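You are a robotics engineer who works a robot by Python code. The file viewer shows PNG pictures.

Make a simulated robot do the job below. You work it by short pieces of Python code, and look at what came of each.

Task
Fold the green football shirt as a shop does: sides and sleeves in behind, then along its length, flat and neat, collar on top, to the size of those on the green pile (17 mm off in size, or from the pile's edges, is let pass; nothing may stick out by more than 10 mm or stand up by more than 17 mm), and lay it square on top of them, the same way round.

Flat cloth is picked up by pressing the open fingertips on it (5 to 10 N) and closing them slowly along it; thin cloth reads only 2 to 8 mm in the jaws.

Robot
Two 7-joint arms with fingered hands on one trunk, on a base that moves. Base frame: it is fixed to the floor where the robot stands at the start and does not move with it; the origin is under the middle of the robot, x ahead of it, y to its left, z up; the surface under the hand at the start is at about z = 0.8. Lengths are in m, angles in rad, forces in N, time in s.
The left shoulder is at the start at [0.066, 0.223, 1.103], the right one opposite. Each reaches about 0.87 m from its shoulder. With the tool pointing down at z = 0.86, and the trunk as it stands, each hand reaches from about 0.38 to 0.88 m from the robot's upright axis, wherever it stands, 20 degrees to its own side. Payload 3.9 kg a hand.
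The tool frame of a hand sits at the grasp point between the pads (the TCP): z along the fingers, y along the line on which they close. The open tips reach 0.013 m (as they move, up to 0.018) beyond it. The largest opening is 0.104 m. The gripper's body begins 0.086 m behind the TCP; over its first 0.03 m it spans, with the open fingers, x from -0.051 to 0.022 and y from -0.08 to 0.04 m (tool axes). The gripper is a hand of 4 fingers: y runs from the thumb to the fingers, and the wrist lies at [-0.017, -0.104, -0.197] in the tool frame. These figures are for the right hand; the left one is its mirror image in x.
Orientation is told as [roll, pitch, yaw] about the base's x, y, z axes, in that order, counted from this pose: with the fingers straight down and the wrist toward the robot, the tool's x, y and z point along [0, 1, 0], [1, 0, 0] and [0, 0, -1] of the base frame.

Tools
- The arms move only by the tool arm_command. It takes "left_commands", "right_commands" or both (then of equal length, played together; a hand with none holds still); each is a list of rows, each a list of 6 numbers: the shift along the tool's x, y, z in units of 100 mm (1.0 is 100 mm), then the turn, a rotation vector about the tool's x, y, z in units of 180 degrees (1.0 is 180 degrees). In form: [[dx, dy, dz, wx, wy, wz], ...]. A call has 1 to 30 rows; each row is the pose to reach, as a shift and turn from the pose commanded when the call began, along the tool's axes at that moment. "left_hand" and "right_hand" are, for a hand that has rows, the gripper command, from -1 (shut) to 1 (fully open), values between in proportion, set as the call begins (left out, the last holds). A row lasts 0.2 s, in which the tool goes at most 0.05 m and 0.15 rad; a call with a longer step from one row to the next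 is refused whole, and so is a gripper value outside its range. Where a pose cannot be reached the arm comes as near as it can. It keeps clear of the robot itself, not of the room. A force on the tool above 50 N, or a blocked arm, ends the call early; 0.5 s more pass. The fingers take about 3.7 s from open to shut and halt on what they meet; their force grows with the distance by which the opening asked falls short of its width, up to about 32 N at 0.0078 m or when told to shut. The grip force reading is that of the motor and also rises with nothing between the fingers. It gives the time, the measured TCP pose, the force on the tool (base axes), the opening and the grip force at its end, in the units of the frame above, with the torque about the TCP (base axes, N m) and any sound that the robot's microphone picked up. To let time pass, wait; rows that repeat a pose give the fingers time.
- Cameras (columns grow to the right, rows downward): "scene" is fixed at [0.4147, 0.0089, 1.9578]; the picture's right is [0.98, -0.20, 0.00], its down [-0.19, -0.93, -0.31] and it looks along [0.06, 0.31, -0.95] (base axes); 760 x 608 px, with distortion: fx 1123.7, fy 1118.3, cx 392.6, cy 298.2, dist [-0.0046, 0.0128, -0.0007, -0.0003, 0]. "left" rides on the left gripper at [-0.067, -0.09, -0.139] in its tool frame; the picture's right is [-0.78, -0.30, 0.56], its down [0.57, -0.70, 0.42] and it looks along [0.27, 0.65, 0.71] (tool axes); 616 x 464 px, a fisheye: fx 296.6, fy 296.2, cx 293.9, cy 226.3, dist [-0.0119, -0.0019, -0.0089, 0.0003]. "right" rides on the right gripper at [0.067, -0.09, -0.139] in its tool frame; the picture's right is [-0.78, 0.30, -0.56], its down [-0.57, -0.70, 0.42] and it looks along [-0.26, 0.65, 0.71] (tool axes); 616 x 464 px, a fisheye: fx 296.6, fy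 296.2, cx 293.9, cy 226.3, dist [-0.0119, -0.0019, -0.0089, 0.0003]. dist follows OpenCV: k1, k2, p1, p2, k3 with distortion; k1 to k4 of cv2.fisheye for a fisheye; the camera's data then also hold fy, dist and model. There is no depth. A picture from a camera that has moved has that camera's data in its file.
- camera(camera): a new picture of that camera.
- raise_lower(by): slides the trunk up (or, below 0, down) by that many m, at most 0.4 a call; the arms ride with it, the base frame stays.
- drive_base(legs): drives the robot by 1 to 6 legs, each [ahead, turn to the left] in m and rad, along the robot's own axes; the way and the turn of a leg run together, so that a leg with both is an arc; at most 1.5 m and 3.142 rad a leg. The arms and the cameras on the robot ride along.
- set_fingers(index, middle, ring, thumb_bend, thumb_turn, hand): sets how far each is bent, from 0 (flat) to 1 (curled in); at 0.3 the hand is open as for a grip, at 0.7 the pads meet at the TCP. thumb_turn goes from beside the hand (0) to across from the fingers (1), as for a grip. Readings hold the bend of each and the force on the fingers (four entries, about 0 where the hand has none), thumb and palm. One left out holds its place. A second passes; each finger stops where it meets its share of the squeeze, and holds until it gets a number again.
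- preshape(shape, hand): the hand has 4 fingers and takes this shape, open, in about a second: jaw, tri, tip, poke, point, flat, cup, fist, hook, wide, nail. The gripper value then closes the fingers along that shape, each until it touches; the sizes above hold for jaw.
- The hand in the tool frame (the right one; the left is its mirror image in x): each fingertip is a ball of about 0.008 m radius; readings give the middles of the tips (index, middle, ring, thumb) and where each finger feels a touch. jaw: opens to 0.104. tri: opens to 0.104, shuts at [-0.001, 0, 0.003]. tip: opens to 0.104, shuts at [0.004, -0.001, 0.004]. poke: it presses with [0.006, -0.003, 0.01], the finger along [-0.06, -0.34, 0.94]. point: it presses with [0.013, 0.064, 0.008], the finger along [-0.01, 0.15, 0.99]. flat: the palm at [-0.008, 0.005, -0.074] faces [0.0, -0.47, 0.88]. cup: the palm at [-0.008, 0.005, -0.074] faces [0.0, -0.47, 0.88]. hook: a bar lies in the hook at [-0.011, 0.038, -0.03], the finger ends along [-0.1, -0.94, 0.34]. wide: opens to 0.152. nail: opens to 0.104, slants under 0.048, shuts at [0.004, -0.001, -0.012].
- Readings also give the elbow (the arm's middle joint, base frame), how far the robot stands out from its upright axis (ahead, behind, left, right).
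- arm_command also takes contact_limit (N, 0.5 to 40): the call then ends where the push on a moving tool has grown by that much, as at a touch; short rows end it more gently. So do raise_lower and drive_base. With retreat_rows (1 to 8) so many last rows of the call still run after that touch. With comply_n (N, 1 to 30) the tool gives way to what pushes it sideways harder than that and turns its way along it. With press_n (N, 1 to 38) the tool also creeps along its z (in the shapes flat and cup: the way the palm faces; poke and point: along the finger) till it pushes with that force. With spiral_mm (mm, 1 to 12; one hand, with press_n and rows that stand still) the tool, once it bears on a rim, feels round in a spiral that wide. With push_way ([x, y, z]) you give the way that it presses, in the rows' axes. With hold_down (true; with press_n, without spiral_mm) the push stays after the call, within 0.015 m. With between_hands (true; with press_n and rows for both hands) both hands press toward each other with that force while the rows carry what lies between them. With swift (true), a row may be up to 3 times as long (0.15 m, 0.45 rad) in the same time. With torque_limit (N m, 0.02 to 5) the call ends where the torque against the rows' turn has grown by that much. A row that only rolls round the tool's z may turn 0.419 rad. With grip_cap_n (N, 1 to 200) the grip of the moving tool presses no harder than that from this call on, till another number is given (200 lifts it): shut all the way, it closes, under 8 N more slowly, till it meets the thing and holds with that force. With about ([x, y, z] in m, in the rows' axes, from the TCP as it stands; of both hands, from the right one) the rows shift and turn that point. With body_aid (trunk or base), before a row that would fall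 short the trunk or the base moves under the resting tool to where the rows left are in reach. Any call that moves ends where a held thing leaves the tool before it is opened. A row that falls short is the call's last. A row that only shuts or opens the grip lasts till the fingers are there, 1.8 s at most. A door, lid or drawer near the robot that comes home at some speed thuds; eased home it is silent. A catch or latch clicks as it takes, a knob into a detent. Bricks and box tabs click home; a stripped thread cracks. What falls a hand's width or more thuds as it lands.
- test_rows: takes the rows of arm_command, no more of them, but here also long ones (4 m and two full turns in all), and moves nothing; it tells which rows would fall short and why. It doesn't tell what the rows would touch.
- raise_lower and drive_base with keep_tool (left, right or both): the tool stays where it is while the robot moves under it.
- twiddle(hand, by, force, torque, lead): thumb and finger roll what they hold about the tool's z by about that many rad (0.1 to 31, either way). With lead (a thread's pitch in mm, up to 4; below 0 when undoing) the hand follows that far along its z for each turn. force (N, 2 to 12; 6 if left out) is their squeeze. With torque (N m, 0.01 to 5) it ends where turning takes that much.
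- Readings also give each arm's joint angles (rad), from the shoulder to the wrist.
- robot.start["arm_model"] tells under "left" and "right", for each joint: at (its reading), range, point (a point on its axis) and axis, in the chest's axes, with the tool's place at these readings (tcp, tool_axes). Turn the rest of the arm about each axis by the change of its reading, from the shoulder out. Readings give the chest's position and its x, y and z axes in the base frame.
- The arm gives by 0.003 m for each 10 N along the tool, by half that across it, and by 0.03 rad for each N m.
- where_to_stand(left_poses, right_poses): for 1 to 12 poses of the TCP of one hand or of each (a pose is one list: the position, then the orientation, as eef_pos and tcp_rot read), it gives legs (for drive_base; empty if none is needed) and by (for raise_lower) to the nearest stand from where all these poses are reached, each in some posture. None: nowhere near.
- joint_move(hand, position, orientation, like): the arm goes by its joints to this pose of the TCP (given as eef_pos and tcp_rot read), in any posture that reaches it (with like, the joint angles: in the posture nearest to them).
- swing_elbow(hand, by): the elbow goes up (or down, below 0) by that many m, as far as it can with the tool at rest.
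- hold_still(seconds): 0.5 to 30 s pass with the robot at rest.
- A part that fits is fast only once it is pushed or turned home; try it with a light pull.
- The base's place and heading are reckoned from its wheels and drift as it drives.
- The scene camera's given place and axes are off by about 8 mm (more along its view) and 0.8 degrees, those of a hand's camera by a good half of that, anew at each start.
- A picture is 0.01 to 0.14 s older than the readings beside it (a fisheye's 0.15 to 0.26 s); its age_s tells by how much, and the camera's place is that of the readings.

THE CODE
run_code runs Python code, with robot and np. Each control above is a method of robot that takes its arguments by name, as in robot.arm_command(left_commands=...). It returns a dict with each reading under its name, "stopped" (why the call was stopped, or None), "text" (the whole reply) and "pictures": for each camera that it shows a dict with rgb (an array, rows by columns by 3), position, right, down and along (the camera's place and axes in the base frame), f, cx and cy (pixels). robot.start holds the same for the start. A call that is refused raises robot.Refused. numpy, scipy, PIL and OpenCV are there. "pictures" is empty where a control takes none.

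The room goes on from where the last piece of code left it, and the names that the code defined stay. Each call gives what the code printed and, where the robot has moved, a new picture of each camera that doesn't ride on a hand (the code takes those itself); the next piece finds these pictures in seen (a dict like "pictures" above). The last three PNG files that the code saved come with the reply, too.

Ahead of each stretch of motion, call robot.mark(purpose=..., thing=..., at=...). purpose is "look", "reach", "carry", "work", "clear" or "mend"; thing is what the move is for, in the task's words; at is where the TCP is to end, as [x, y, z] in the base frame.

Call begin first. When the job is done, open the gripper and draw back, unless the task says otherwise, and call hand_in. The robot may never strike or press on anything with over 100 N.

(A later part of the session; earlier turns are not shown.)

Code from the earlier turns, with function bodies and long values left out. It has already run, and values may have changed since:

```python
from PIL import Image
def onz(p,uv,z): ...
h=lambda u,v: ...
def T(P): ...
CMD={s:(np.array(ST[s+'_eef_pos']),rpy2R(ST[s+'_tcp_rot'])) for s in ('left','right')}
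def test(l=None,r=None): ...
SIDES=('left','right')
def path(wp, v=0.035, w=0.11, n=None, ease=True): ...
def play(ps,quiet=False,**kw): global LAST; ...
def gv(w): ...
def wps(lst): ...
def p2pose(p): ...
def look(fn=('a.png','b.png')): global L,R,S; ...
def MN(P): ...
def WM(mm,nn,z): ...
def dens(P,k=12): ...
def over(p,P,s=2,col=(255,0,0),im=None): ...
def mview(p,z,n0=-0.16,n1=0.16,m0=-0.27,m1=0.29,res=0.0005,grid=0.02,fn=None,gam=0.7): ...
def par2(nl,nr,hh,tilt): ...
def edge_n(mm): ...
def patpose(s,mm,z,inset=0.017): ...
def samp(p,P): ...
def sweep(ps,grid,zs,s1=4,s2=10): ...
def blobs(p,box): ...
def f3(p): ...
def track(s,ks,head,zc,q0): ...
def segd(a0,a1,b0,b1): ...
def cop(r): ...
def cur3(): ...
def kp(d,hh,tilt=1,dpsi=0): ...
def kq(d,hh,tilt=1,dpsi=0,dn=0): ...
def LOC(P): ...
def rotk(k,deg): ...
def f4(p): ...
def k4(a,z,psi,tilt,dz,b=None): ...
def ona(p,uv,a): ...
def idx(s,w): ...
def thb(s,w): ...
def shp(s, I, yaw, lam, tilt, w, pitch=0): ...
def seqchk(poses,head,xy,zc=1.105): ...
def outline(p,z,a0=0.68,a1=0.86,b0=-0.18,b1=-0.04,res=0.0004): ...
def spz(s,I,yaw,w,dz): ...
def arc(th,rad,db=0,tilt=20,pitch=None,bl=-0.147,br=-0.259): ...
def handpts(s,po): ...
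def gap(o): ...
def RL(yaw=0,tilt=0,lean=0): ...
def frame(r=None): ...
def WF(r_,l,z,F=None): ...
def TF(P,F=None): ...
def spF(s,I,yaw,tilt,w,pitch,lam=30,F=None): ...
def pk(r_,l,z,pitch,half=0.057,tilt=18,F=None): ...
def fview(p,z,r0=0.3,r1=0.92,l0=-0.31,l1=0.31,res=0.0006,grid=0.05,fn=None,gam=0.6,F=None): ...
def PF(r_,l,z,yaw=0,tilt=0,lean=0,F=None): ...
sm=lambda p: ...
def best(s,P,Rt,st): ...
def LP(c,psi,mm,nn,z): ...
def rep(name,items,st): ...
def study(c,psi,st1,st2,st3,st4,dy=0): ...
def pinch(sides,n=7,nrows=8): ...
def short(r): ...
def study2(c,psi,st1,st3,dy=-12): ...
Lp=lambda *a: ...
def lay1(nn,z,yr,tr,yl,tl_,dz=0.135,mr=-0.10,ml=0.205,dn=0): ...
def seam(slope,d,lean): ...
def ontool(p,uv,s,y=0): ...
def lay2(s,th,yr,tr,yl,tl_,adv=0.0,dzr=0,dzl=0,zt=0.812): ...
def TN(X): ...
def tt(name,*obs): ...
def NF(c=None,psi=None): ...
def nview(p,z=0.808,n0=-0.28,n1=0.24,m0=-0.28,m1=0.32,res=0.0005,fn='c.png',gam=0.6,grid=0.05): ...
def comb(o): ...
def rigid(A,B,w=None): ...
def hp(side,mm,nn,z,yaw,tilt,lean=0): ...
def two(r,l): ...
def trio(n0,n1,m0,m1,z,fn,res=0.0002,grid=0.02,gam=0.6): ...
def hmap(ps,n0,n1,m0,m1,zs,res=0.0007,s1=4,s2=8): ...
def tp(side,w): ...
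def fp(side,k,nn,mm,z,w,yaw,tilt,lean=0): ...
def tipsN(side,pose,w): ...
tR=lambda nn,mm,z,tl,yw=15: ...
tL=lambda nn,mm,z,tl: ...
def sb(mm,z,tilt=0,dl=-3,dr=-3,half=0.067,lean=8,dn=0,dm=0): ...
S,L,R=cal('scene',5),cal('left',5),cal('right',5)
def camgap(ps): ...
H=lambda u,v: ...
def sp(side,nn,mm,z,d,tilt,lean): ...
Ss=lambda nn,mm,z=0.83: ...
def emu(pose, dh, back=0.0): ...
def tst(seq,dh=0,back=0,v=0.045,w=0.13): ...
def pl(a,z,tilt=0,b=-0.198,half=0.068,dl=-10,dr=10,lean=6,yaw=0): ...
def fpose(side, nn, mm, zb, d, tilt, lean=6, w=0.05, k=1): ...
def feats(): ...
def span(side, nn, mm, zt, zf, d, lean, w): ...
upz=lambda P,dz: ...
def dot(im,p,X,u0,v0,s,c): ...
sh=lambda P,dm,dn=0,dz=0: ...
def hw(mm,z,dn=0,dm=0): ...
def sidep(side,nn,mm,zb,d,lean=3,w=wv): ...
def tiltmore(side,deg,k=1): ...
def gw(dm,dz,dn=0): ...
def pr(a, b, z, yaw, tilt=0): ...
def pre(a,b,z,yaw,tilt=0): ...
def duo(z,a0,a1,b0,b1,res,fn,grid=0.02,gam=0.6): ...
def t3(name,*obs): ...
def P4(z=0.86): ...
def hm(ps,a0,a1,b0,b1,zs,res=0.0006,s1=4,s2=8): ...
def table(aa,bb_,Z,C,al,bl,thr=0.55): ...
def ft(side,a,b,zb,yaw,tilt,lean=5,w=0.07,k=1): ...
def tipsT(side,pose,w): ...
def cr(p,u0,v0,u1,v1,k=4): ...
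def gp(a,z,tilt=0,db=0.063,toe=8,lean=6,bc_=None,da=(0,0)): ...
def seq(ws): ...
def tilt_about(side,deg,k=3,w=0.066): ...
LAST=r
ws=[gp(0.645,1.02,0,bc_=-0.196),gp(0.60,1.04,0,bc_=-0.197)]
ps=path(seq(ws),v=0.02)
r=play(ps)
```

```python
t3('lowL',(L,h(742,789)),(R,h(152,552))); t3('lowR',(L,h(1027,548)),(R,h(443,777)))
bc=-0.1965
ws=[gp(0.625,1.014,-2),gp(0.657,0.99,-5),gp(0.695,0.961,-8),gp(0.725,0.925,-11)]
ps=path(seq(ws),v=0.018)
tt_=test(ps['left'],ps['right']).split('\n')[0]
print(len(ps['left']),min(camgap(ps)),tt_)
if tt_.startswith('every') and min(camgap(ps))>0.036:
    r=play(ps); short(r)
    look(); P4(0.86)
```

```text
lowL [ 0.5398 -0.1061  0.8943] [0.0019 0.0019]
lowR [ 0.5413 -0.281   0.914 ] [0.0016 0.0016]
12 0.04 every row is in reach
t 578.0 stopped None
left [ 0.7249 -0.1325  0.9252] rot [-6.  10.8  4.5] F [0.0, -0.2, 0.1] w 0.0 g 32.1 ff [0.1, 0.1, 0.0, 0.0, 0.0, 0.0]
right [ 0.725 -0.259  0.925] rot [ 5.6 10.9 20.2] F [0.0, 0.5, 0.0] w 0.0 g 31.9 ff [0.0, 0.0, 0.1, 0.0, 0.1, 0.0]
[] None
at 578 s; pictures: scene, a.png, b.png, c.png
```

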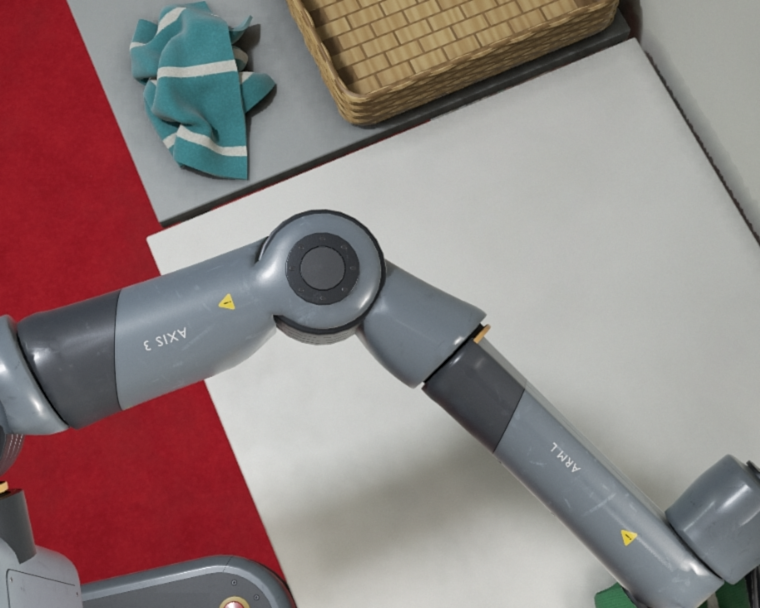

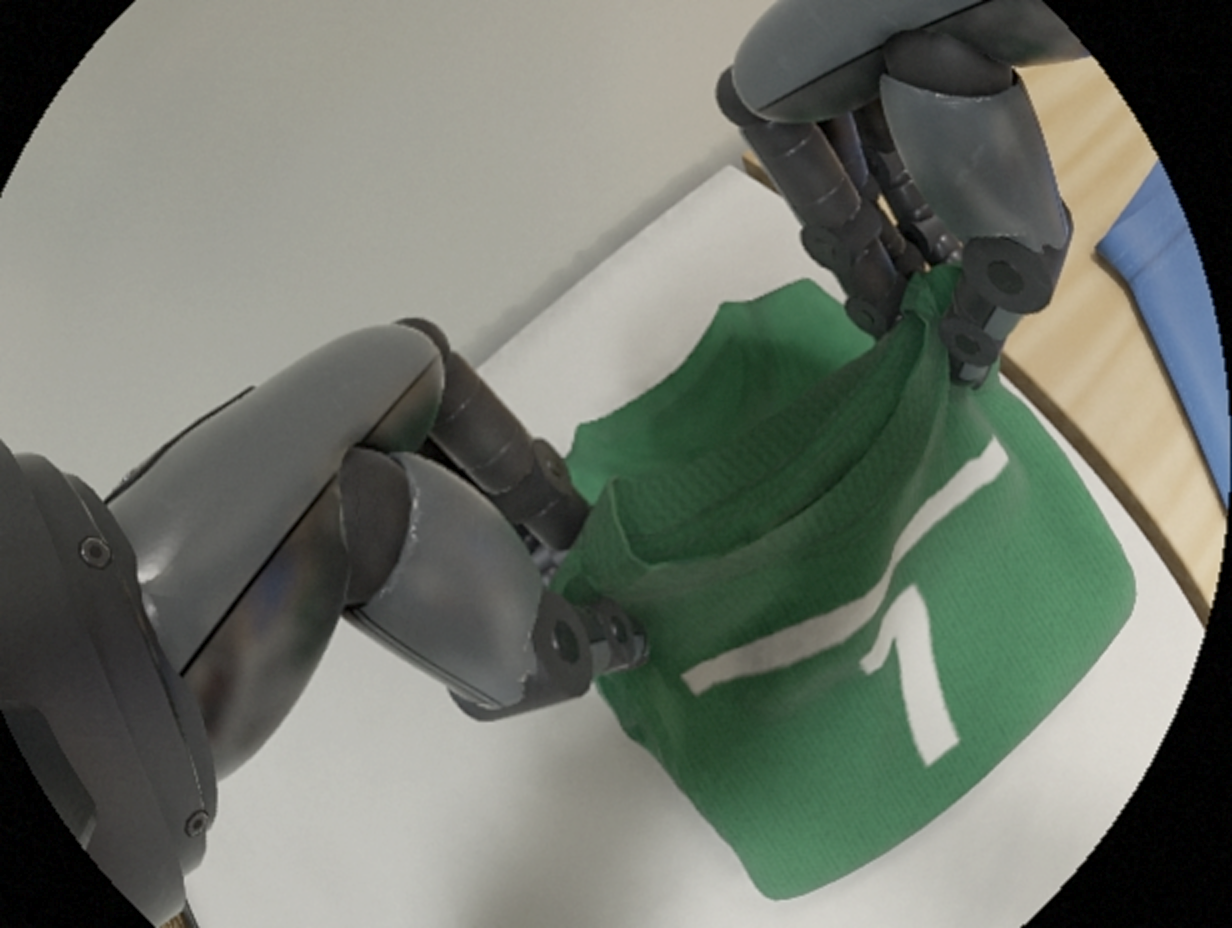

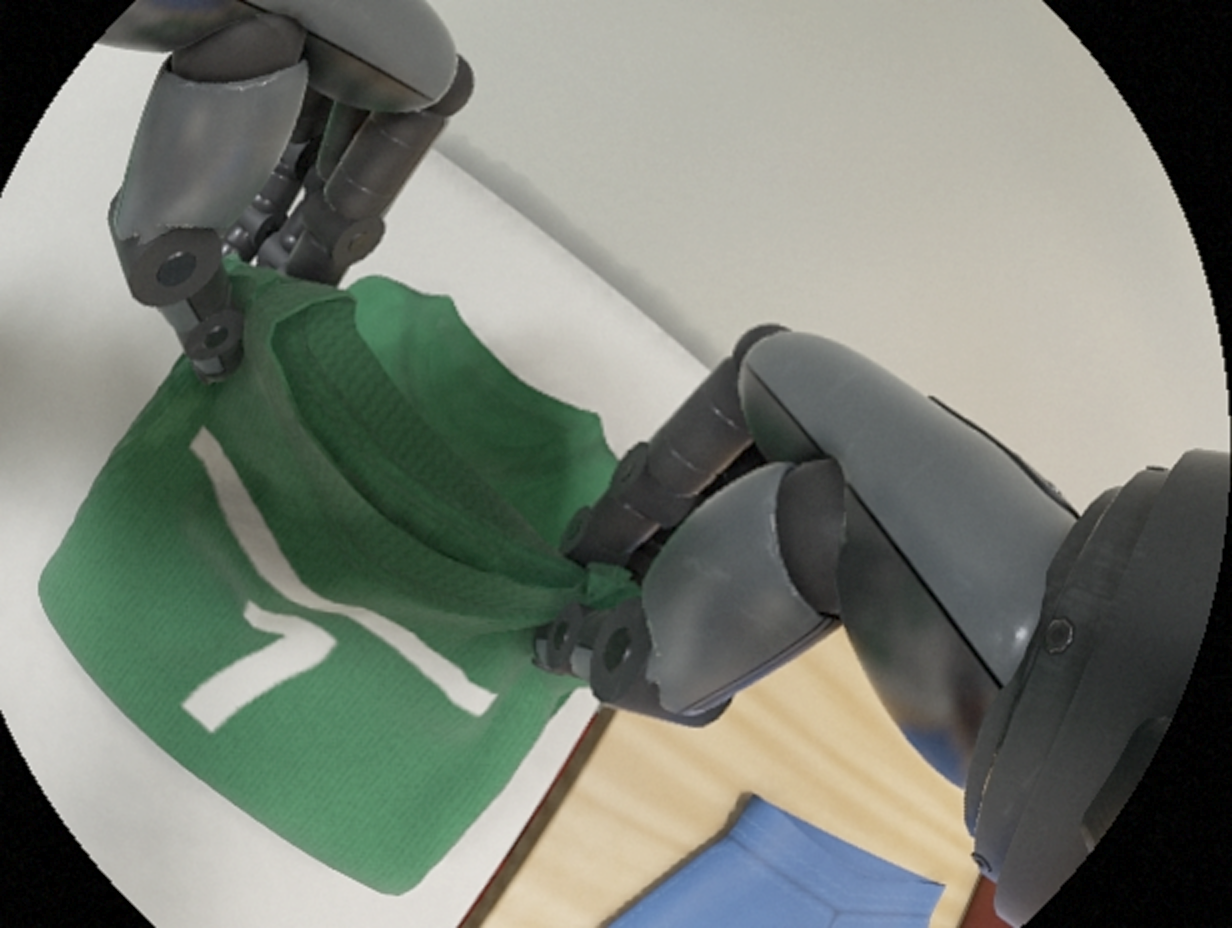

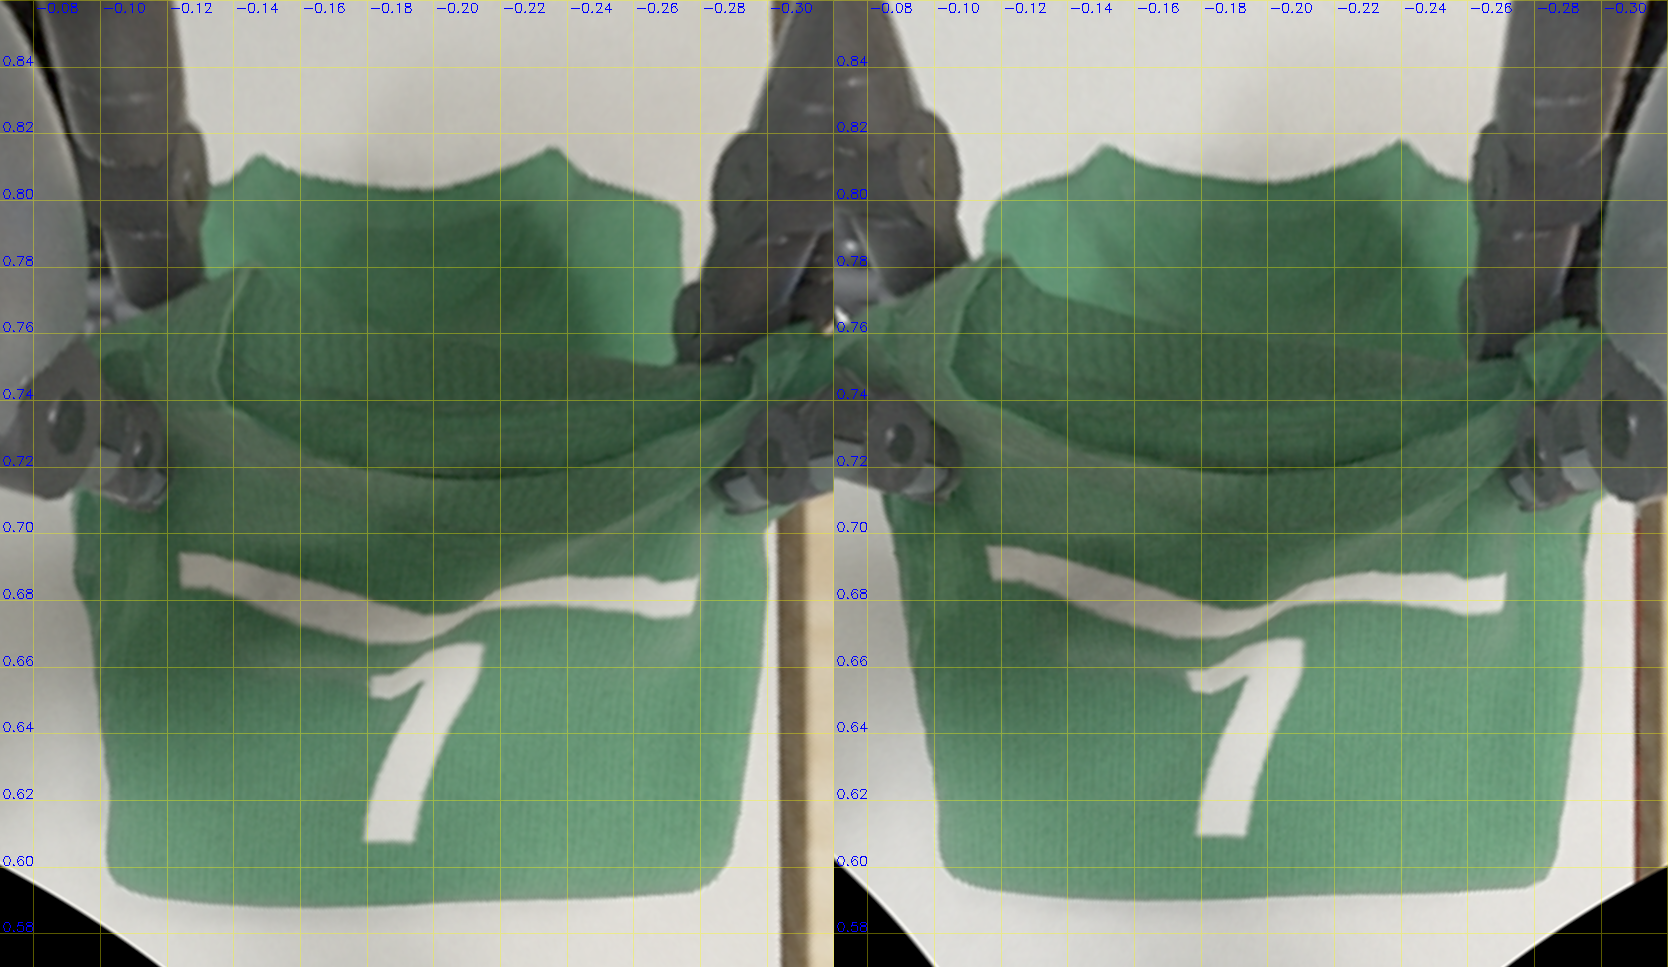

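```python
t3('7 bl',(L,h(927,766)),(R,h(183,707))); t3('7 br',(L,h(959,741)),(R,h(212,731))); t3('7 tr',(L,h(917,585)),(R,h(336,643)))
t3('crestL',(L,h(775,898)),(R,h(39,592))); t3('crestR',(L,h(1135,605)),(R,h(405,893)))
t3('pile tipL',(L,h(577,424)),(R,h(452,296))); t3('pile tipR',(L,h(722,303)),(R,h(599,413)))
for p in (L,R): print(T(p['position']).round(3))
HM=hm([L,R],0.575,0.70,-0.30,-0.09,np.arange(0.835,0.92,0.001))
table(*HM,np.arange(0.68,0.585,-0.01),np.arange(-0.11,-0.295,-0.0125),thr=0.4)
```

```text
7 bl [ 0.6084 -0.1793  0.8588] [0.0009 0.0009]
7 br [ 0.6098 -0.1935  0.8648] [0.0012 0.0012]
7 tr [ 0.6657 -0.2109  0.8873] [0.001 0.001]
crestL [ 0.5967 -0.1055  0.8598] [0.001 0.001]
crestR [ 0.5901 -0.2916  0.8384] [0.0028 0.0028]
pile tipL [ 0.839  -0.1433  0.8265] [0.0016 0.0016]
pile tipR [ 0.8363 -0.2436  0.8326] [0.0016 0.0016]
[ 0.66  -0.176  1.086]
[ 0.66  -0.213  1.085]
  b    -110 -122 -135 -148 -160 -172 -185 -197 -210 -222 -235 -247 -260 -272 -285
 0.680   82   40   64   74   74   82   83  114  116  120   84   36  101   35   85
 0.670   89    .   74   75   69   75   95  111  115  113   76   39   99   35   84
 0.660   86    .    .    .   77   83   94  100   81   81  114   93   82   84   82
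 0.650   83    .    .    .    .   80   80   79   77   75    .    .   79   82   80
 0.640   78    .    .    .    .   74   73   72   73   73   75   76   78   81   79
 0.630   74    .    .    .    .   69   69   69   69    .   75   76   77   80   77
 0.620   70    .    .    .    .   66   66   67   68  120  120  119   77   79   76
 0.610   64  109  120    .    .   64   64   65   68    .  120  117   92   75   74
 0.600  102  117    .    .    .    .    .  120  120  120  113  101   88   73    .
 0.590  113    .    .    .    .    .    .  107  105  107   96   83    .    .    .
at 578 s; pictures: none, as the robot has not moved
```

```python
bc=-0.196
ws=[gp(0.741,0.898,-13),gp(0.751,0.872,-14)]
ps=path(seq(ws),v=0.014)
tt_=test(ps['left'],ps['right']).split('\n')[0]
print(len(ps['left']),min(camgap(ps)),tt_)
if tt_.startswith('every') and min(camgap(ps))>0.034:
    r=play(ps); short(r)
    look(); P4(0.86)
```

```text
6 0.037 every row is in reach
t 579.6 stopped None
left [ 0.7503 -0.1325  0.8723] rot [-6.1 14.1  4.6] F [0.2, -0.3, 0.7] w 0.0 g 32.2 ff [0.0, 0.0, 0.0, 0.0, 0.1, 0.1]
right [ 0.7514 -0.2588  0.8723] rot [ 5.6 13.7 20.1] F [0.3, 0.7, 0.4] w 0.0 g 32.3 ff [0.0, 0.1, 0.0, 0.0, 0.1, 0.0]
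[] None
at 582 s; pictures: scene, a.png, b.png, c.png
```

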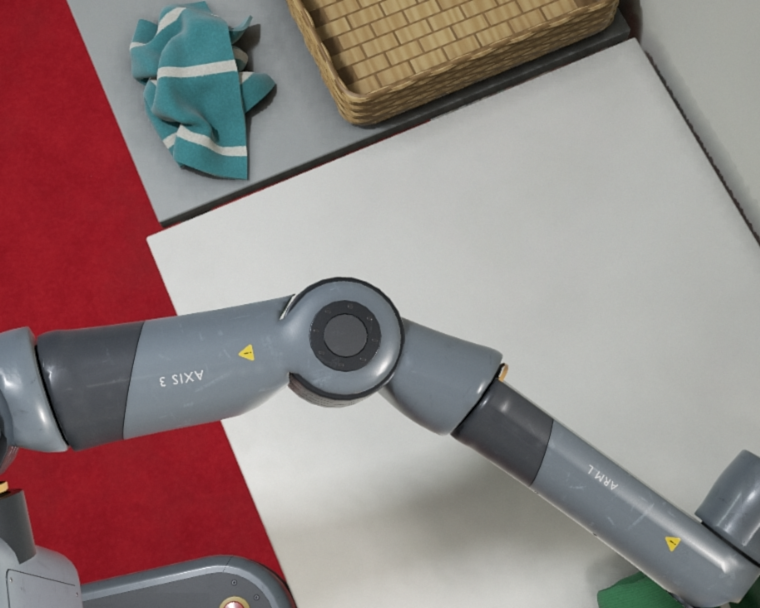

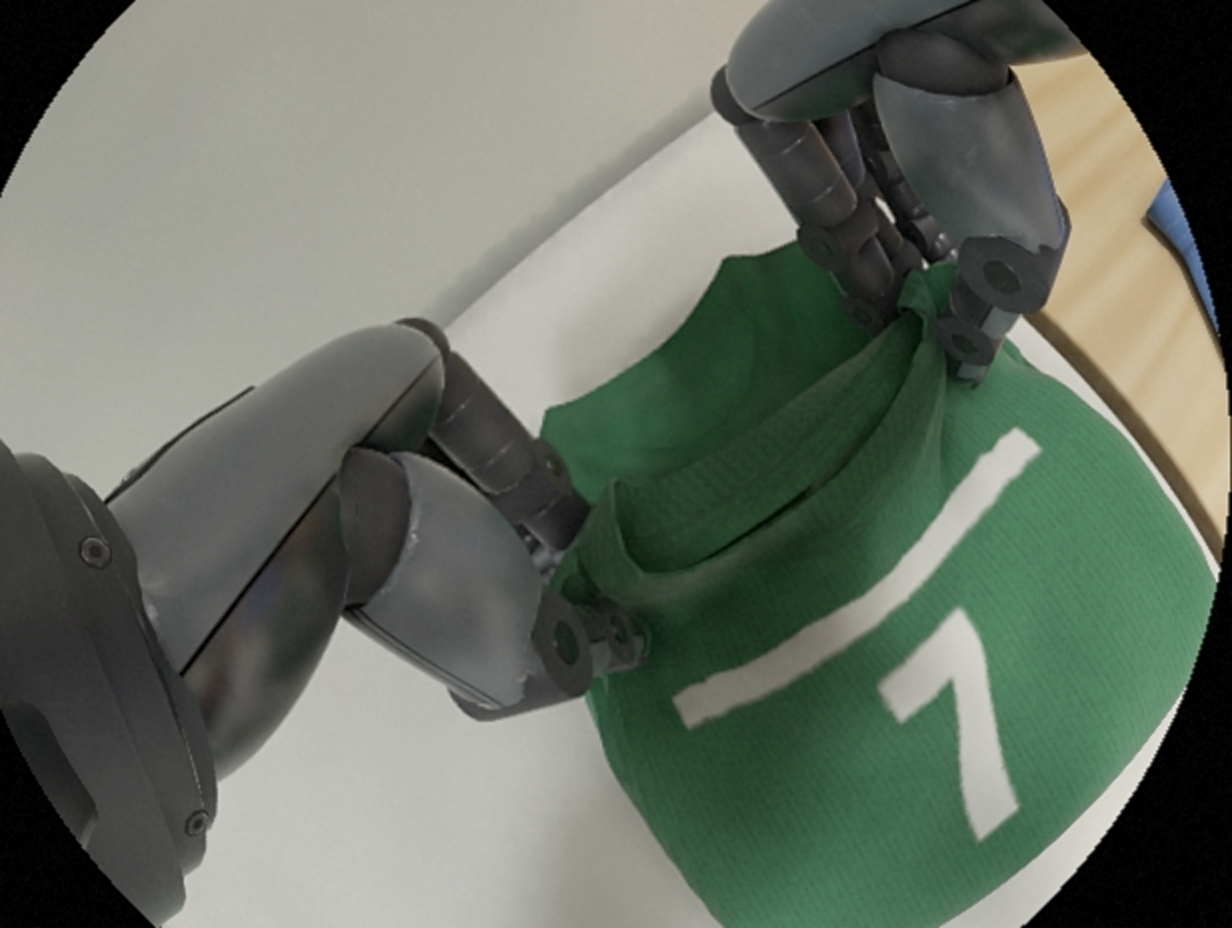

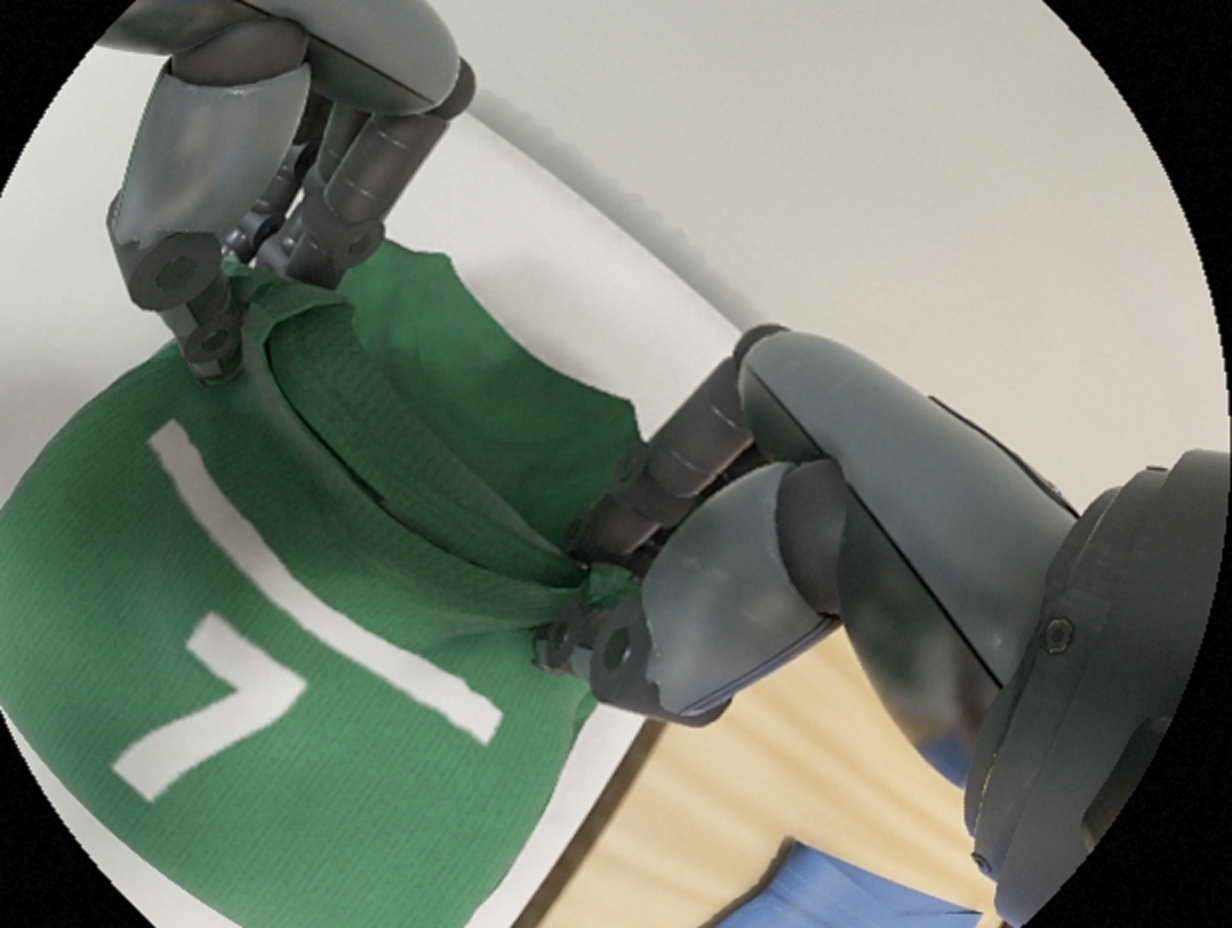

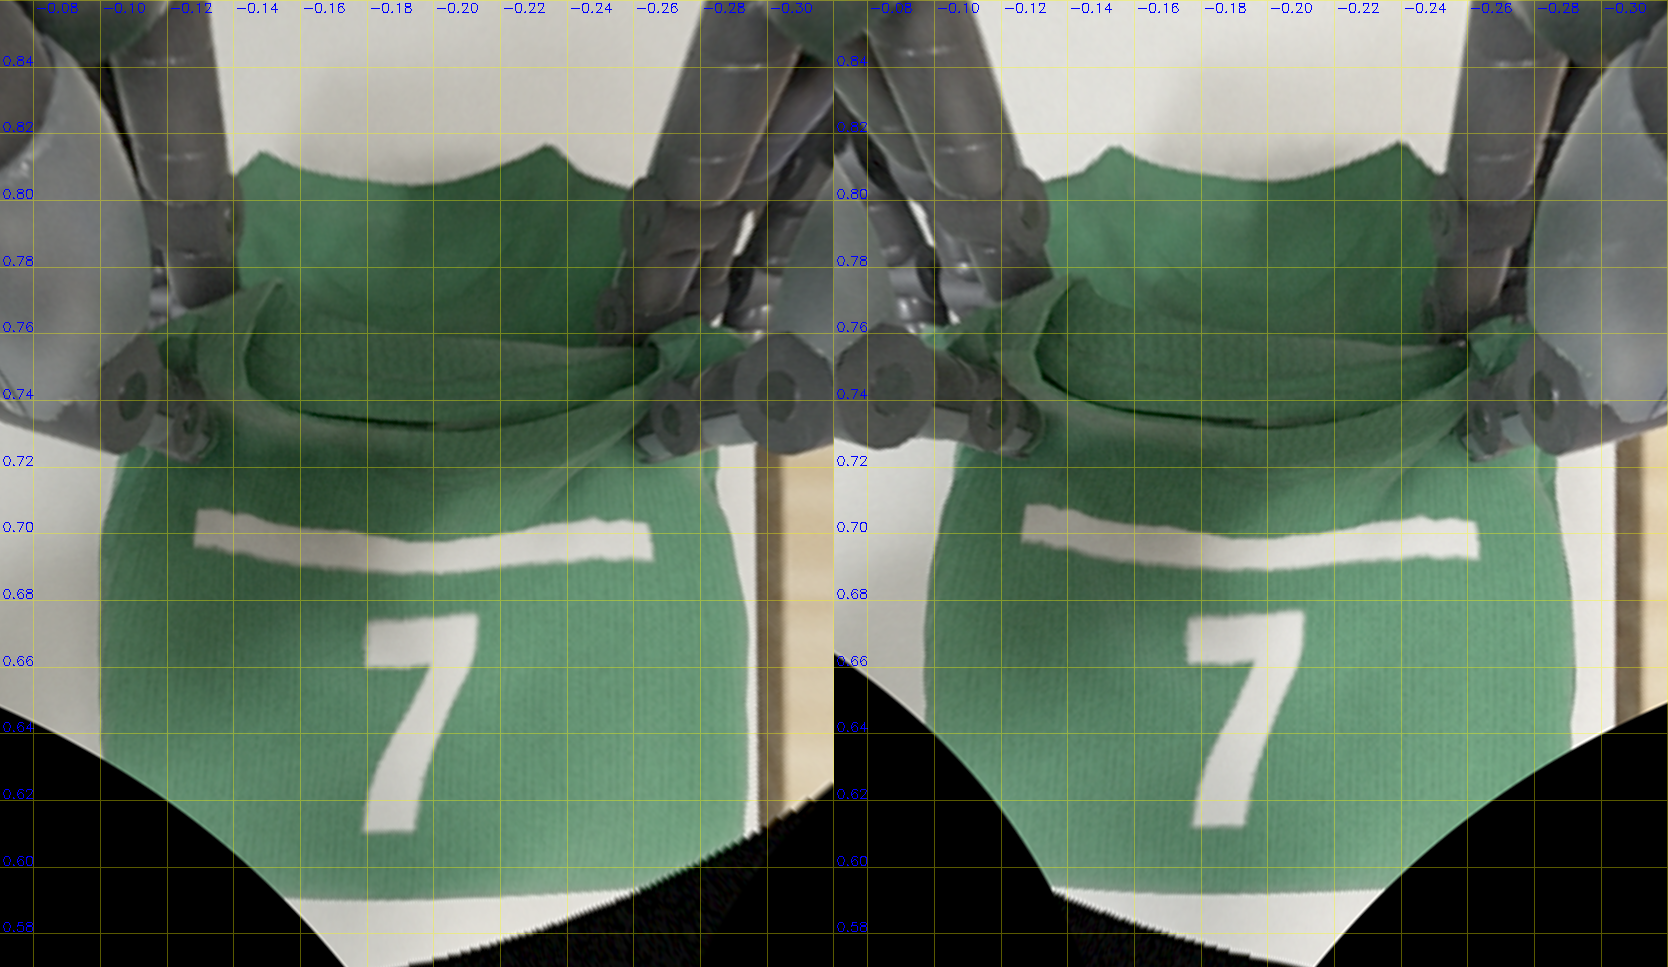

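```python
def th(a,zb,tilt,w,db=0.068,toe=8,lean=6,k=3,da=(0,0),bc_=None):
    c=bc if bc_ is None else bc_
    return {'left':ft('left',a+da[0],c+db,zb,-toe,tilt,lean,w,k),'right':ft('right',a+da[1],c-db,zb,toe,tilt,lean,w,k)}
for s in SIDES: print(T(CMD[s][0]+CMD[s][1]@np.array(LAST[s+'_fingertips'][3])).round(4))
w1=th(0.732,0.866,-6,0.046,db=0.066); w2=th(0.768,0.862,4,0.046,db=0.066)
for s in SIDES: print(tipsT(s,w1[s],0.046), tipsT(s,w2[s],0.046),T(w2[s][0]).round(3))
ps1=path(seq([w1]),n=7,ease=False)
save=dict(CMD); CMD.update(w1); ps2=path(seq([w2]),n=6); CMD.update(save)
ps={s:ps1[s]+ps2[s] for s in SIDES}
tt_=test(ps['left'],ps['right']).split('\n')[0]
print(min(camgap(ps)),tt_)
if tt_.startswith('every') and min(camgap(ps))>0.034:
    robot.mark(purpose='work',thing='green football shirt',at=[float(x) for x in w2['left'][0]])
    r=play(ps,left_hand=gv(0.046),right_hand=gv(0.046)); short(r)
    look(); P4(0.86)
```

```text
[ 0.7302 -0.1303  0.874 ]
[ 0.7294 -0.2619  0.8748]
[[ 0.792 -0.148  0.867]
 [ 0.795 -0.128  0.865]
 [ 0.798 -0.107  0.867]
 [ 0.732 -0.13   0.874]] [[ 0.828 -0.148  0.874]
 [ 0.831 -0.128  0.872]
 [ 0.834 -0.107  0.874]
 [ 0.768 -0.13   0.87 ]] [ 0.799 -0.134  0.875]
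[[ 0.792 -0.244  0.867]
 [ 0.795 -0.264  0.865]
 [ 0.798 -0.285  0.867]
 [ 0.732 -0.262  0.874]] [[ 0.828 -0.244  0.874]
 [ 0.831 -0.264  0.872]
 [ 0.834 -0.285  0.874]
 [ 0.768 -0.262  0.87 ]] [ 0.799 -0.258  0.875]
0.038 every row is in reach
t 588.9 stopped None
left [ 0.7979 -0.1332  0.8759] rot [-6.  -4.   4.6] F [-0.2, -0.3, 0.3] w 0.0461 g 0.0 ff [0.1, 0.0, 0.0, 0.1, 0.0, 0.0]
right [ 0.7987 -0.2583  0.8752] rot [ 6.  -4.  20.6] F [-0.3, 0.3, 0.0] w 0.0466 g 0.1 ff [0.0, 0.1, 0.0, 0.0, 0.0, 0.1]
[] None
at 591 s; pictures: scene, a.png, b.png, c.png
```

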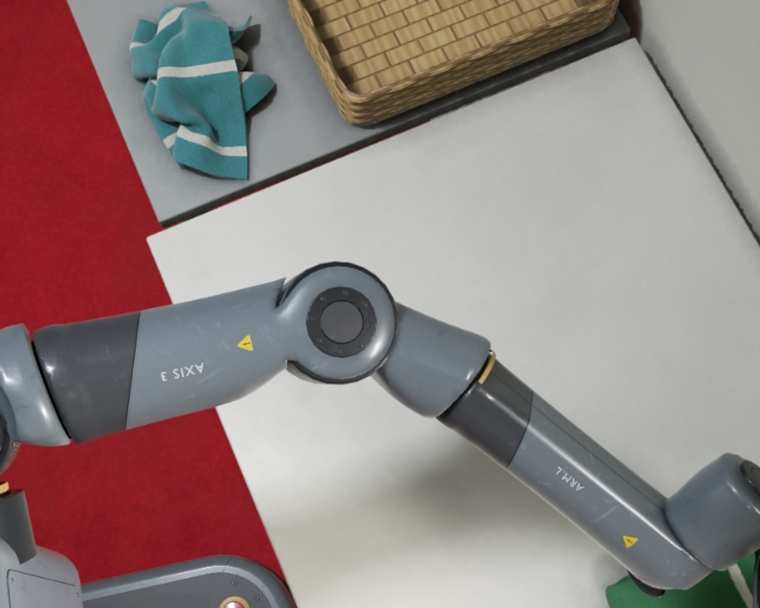

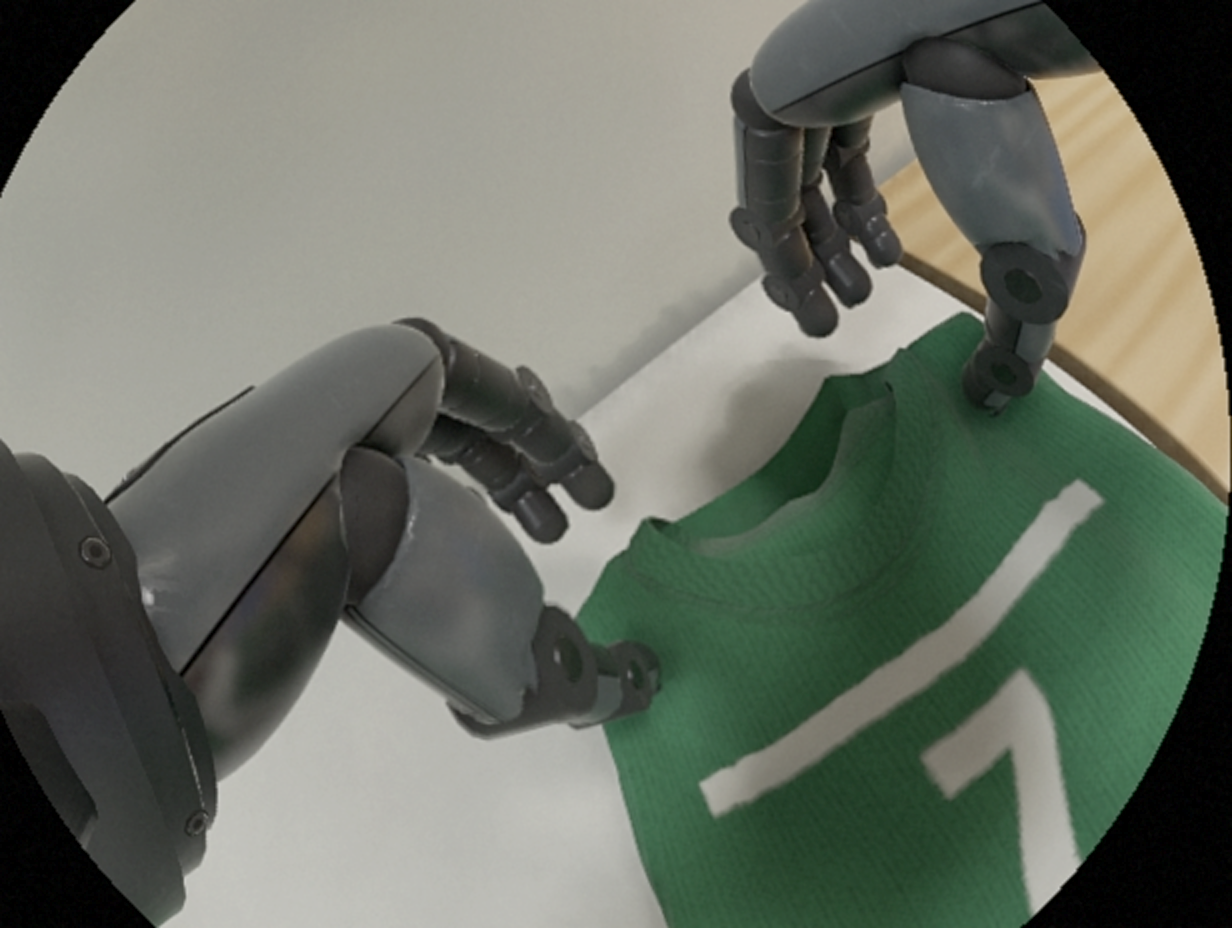

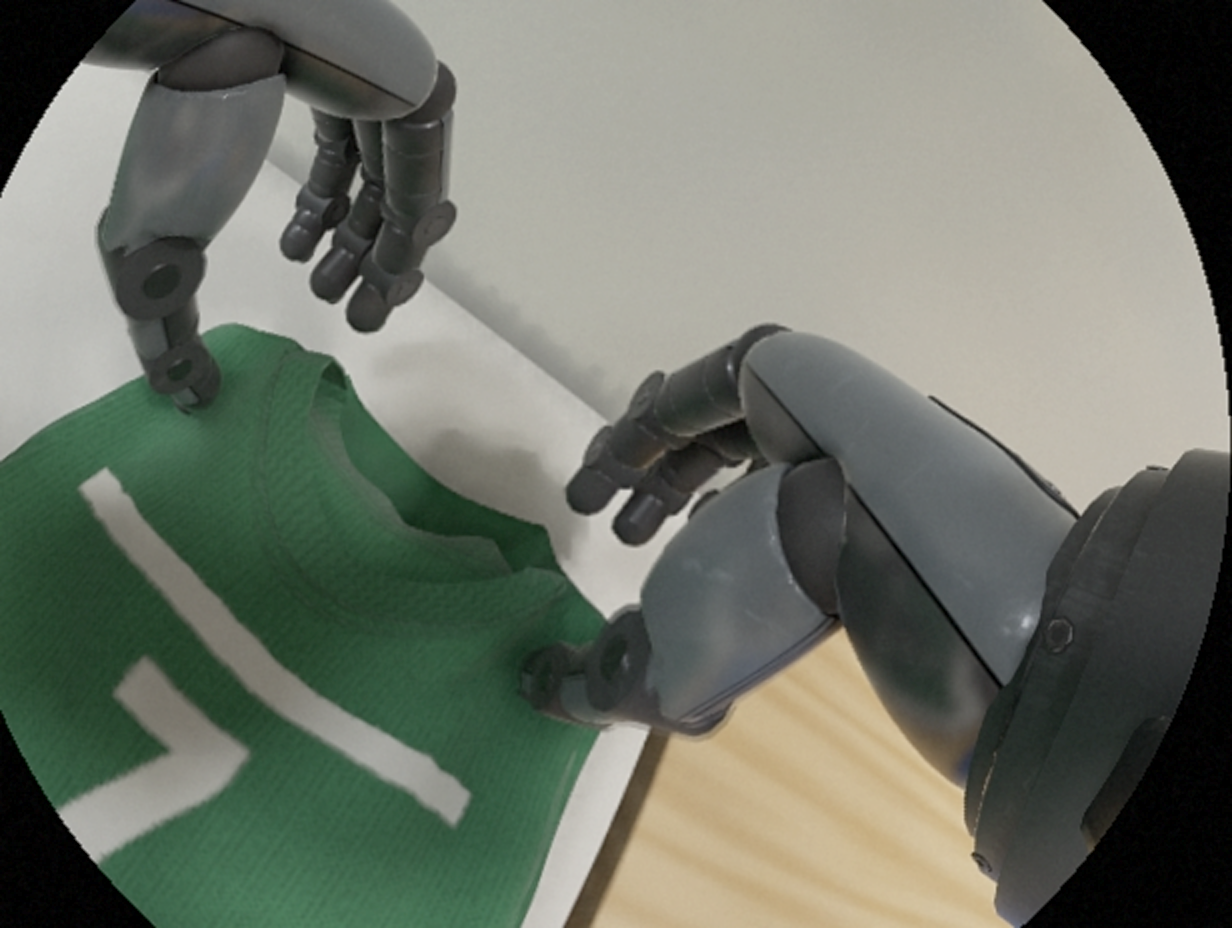

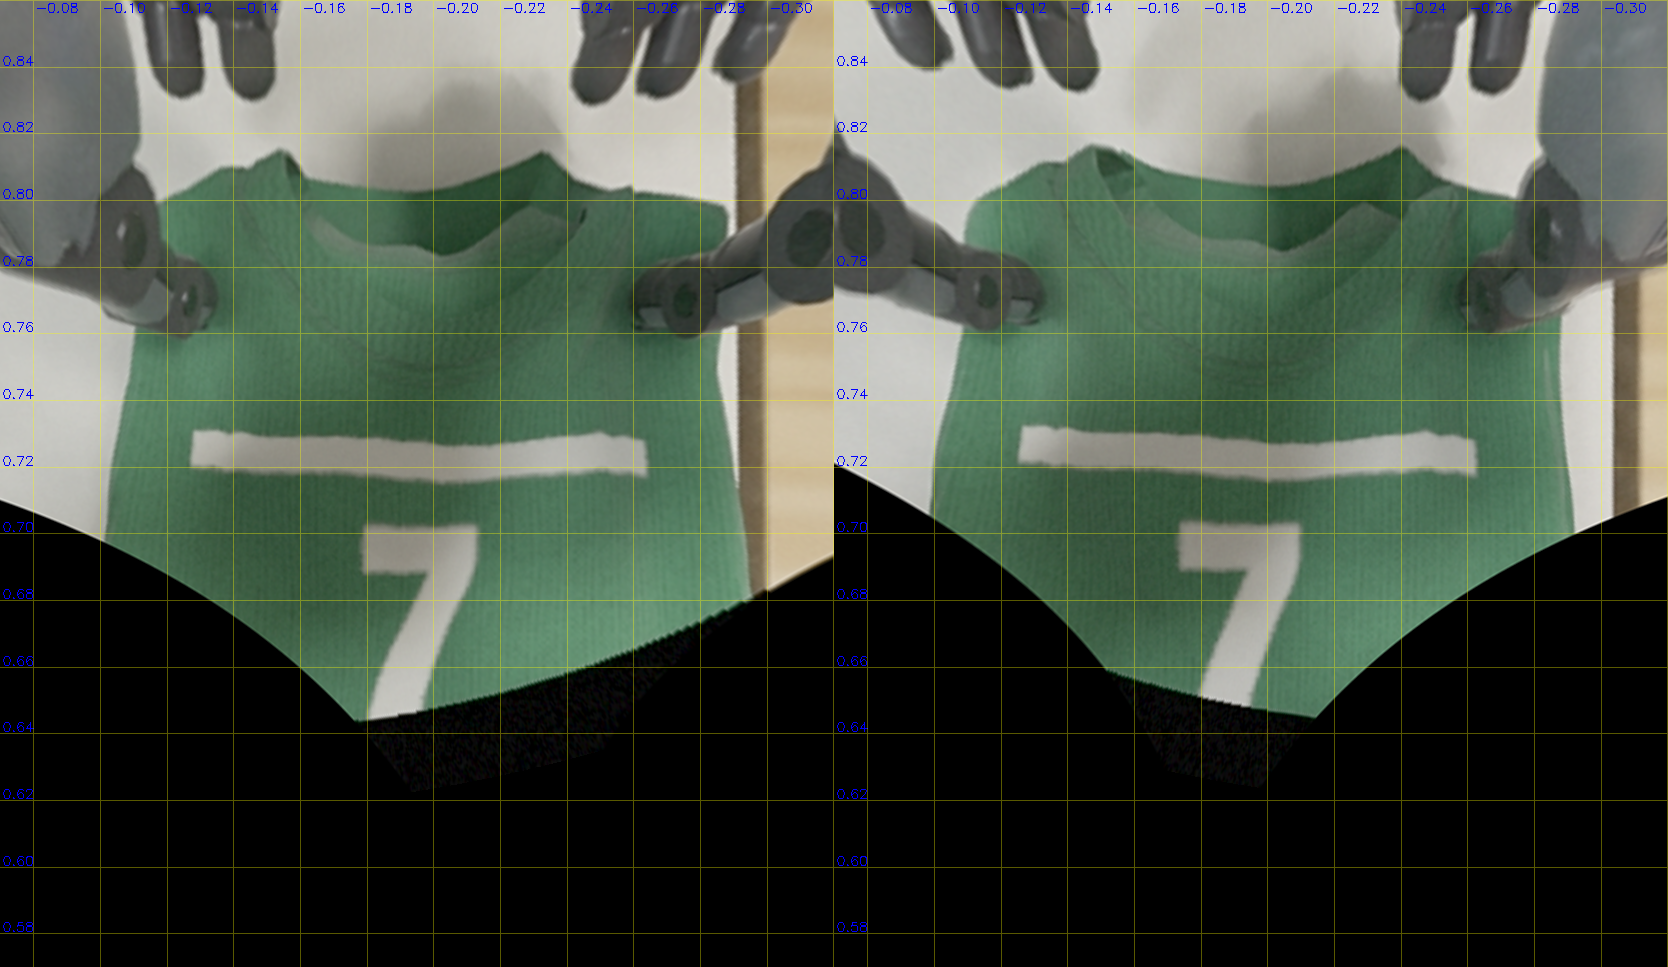

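```python
for uv in [(623,598),(607,593),(598,595)]: print(uv,T(onz(S,uv,0.86)).round(4) if True else '')
Image.fromarray(cr(S,560,540,760,608,6)).save('a.png')
for n,l,r_ in [('stripeL far',(699,784),(107,467)),('stripeL near',(716,817),(79,489)),('stripeR far',(1078,480),(470,797)),('stripeR near',(1104,500),(455,829)),
 ('7 tl',(921,757),(145,656)),('7 tr',(1023,668),(249,754)),('collar L',(648,517),(335,357)),('collar R',(901,349),(566,578)),('back neck',(815,492),(410,524))]:
    t3(n,(L,h(*l)),(R,h(*r_)))
Image.fromarray(cr(L,280,140,520,330,5)).save('b.png')
Image.fromarray(cr(R,80,140,320,330,5)).save('c.png')
```

```text
(623, 598) [ 0.6149 -0.1132  0.86  ]
(607, 593) [ 0.6032 -0.1029  0.86  ]
(598, 595) [ 0.5946 -0.101   0.86  ]
stripeL far [ 0.7308 -0.1288  0.863 ] [0.001 0.001]
stripeL near [ 0.7198 -0.129   0.865 ] [0.0008 0.0008]
stripeR far [ 0.727  -0.262   0.8614] [0.0002 0.0002]
stripeR near [ 0.7167 -0.2622  0.8629] [0.0001 0.0001]
7 tl [ 0.702  -0.1785  0.8755] [0.0006 0.0006]
7 tr [ 0.7017 -0.2103  0.8705] [0.0002 0.0002]
collar L [ 0.7992 -0.158   0.8817] [0.0009 0.0009]
collar R [ 0.7958 -0.2528  0.8716] [0.0004 0.0004]
back neck [ 0.7916 -0.2048  0.8471] [0.0011 0.0011]
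at 591 s; pictures: a.png, b.png, c.png
```

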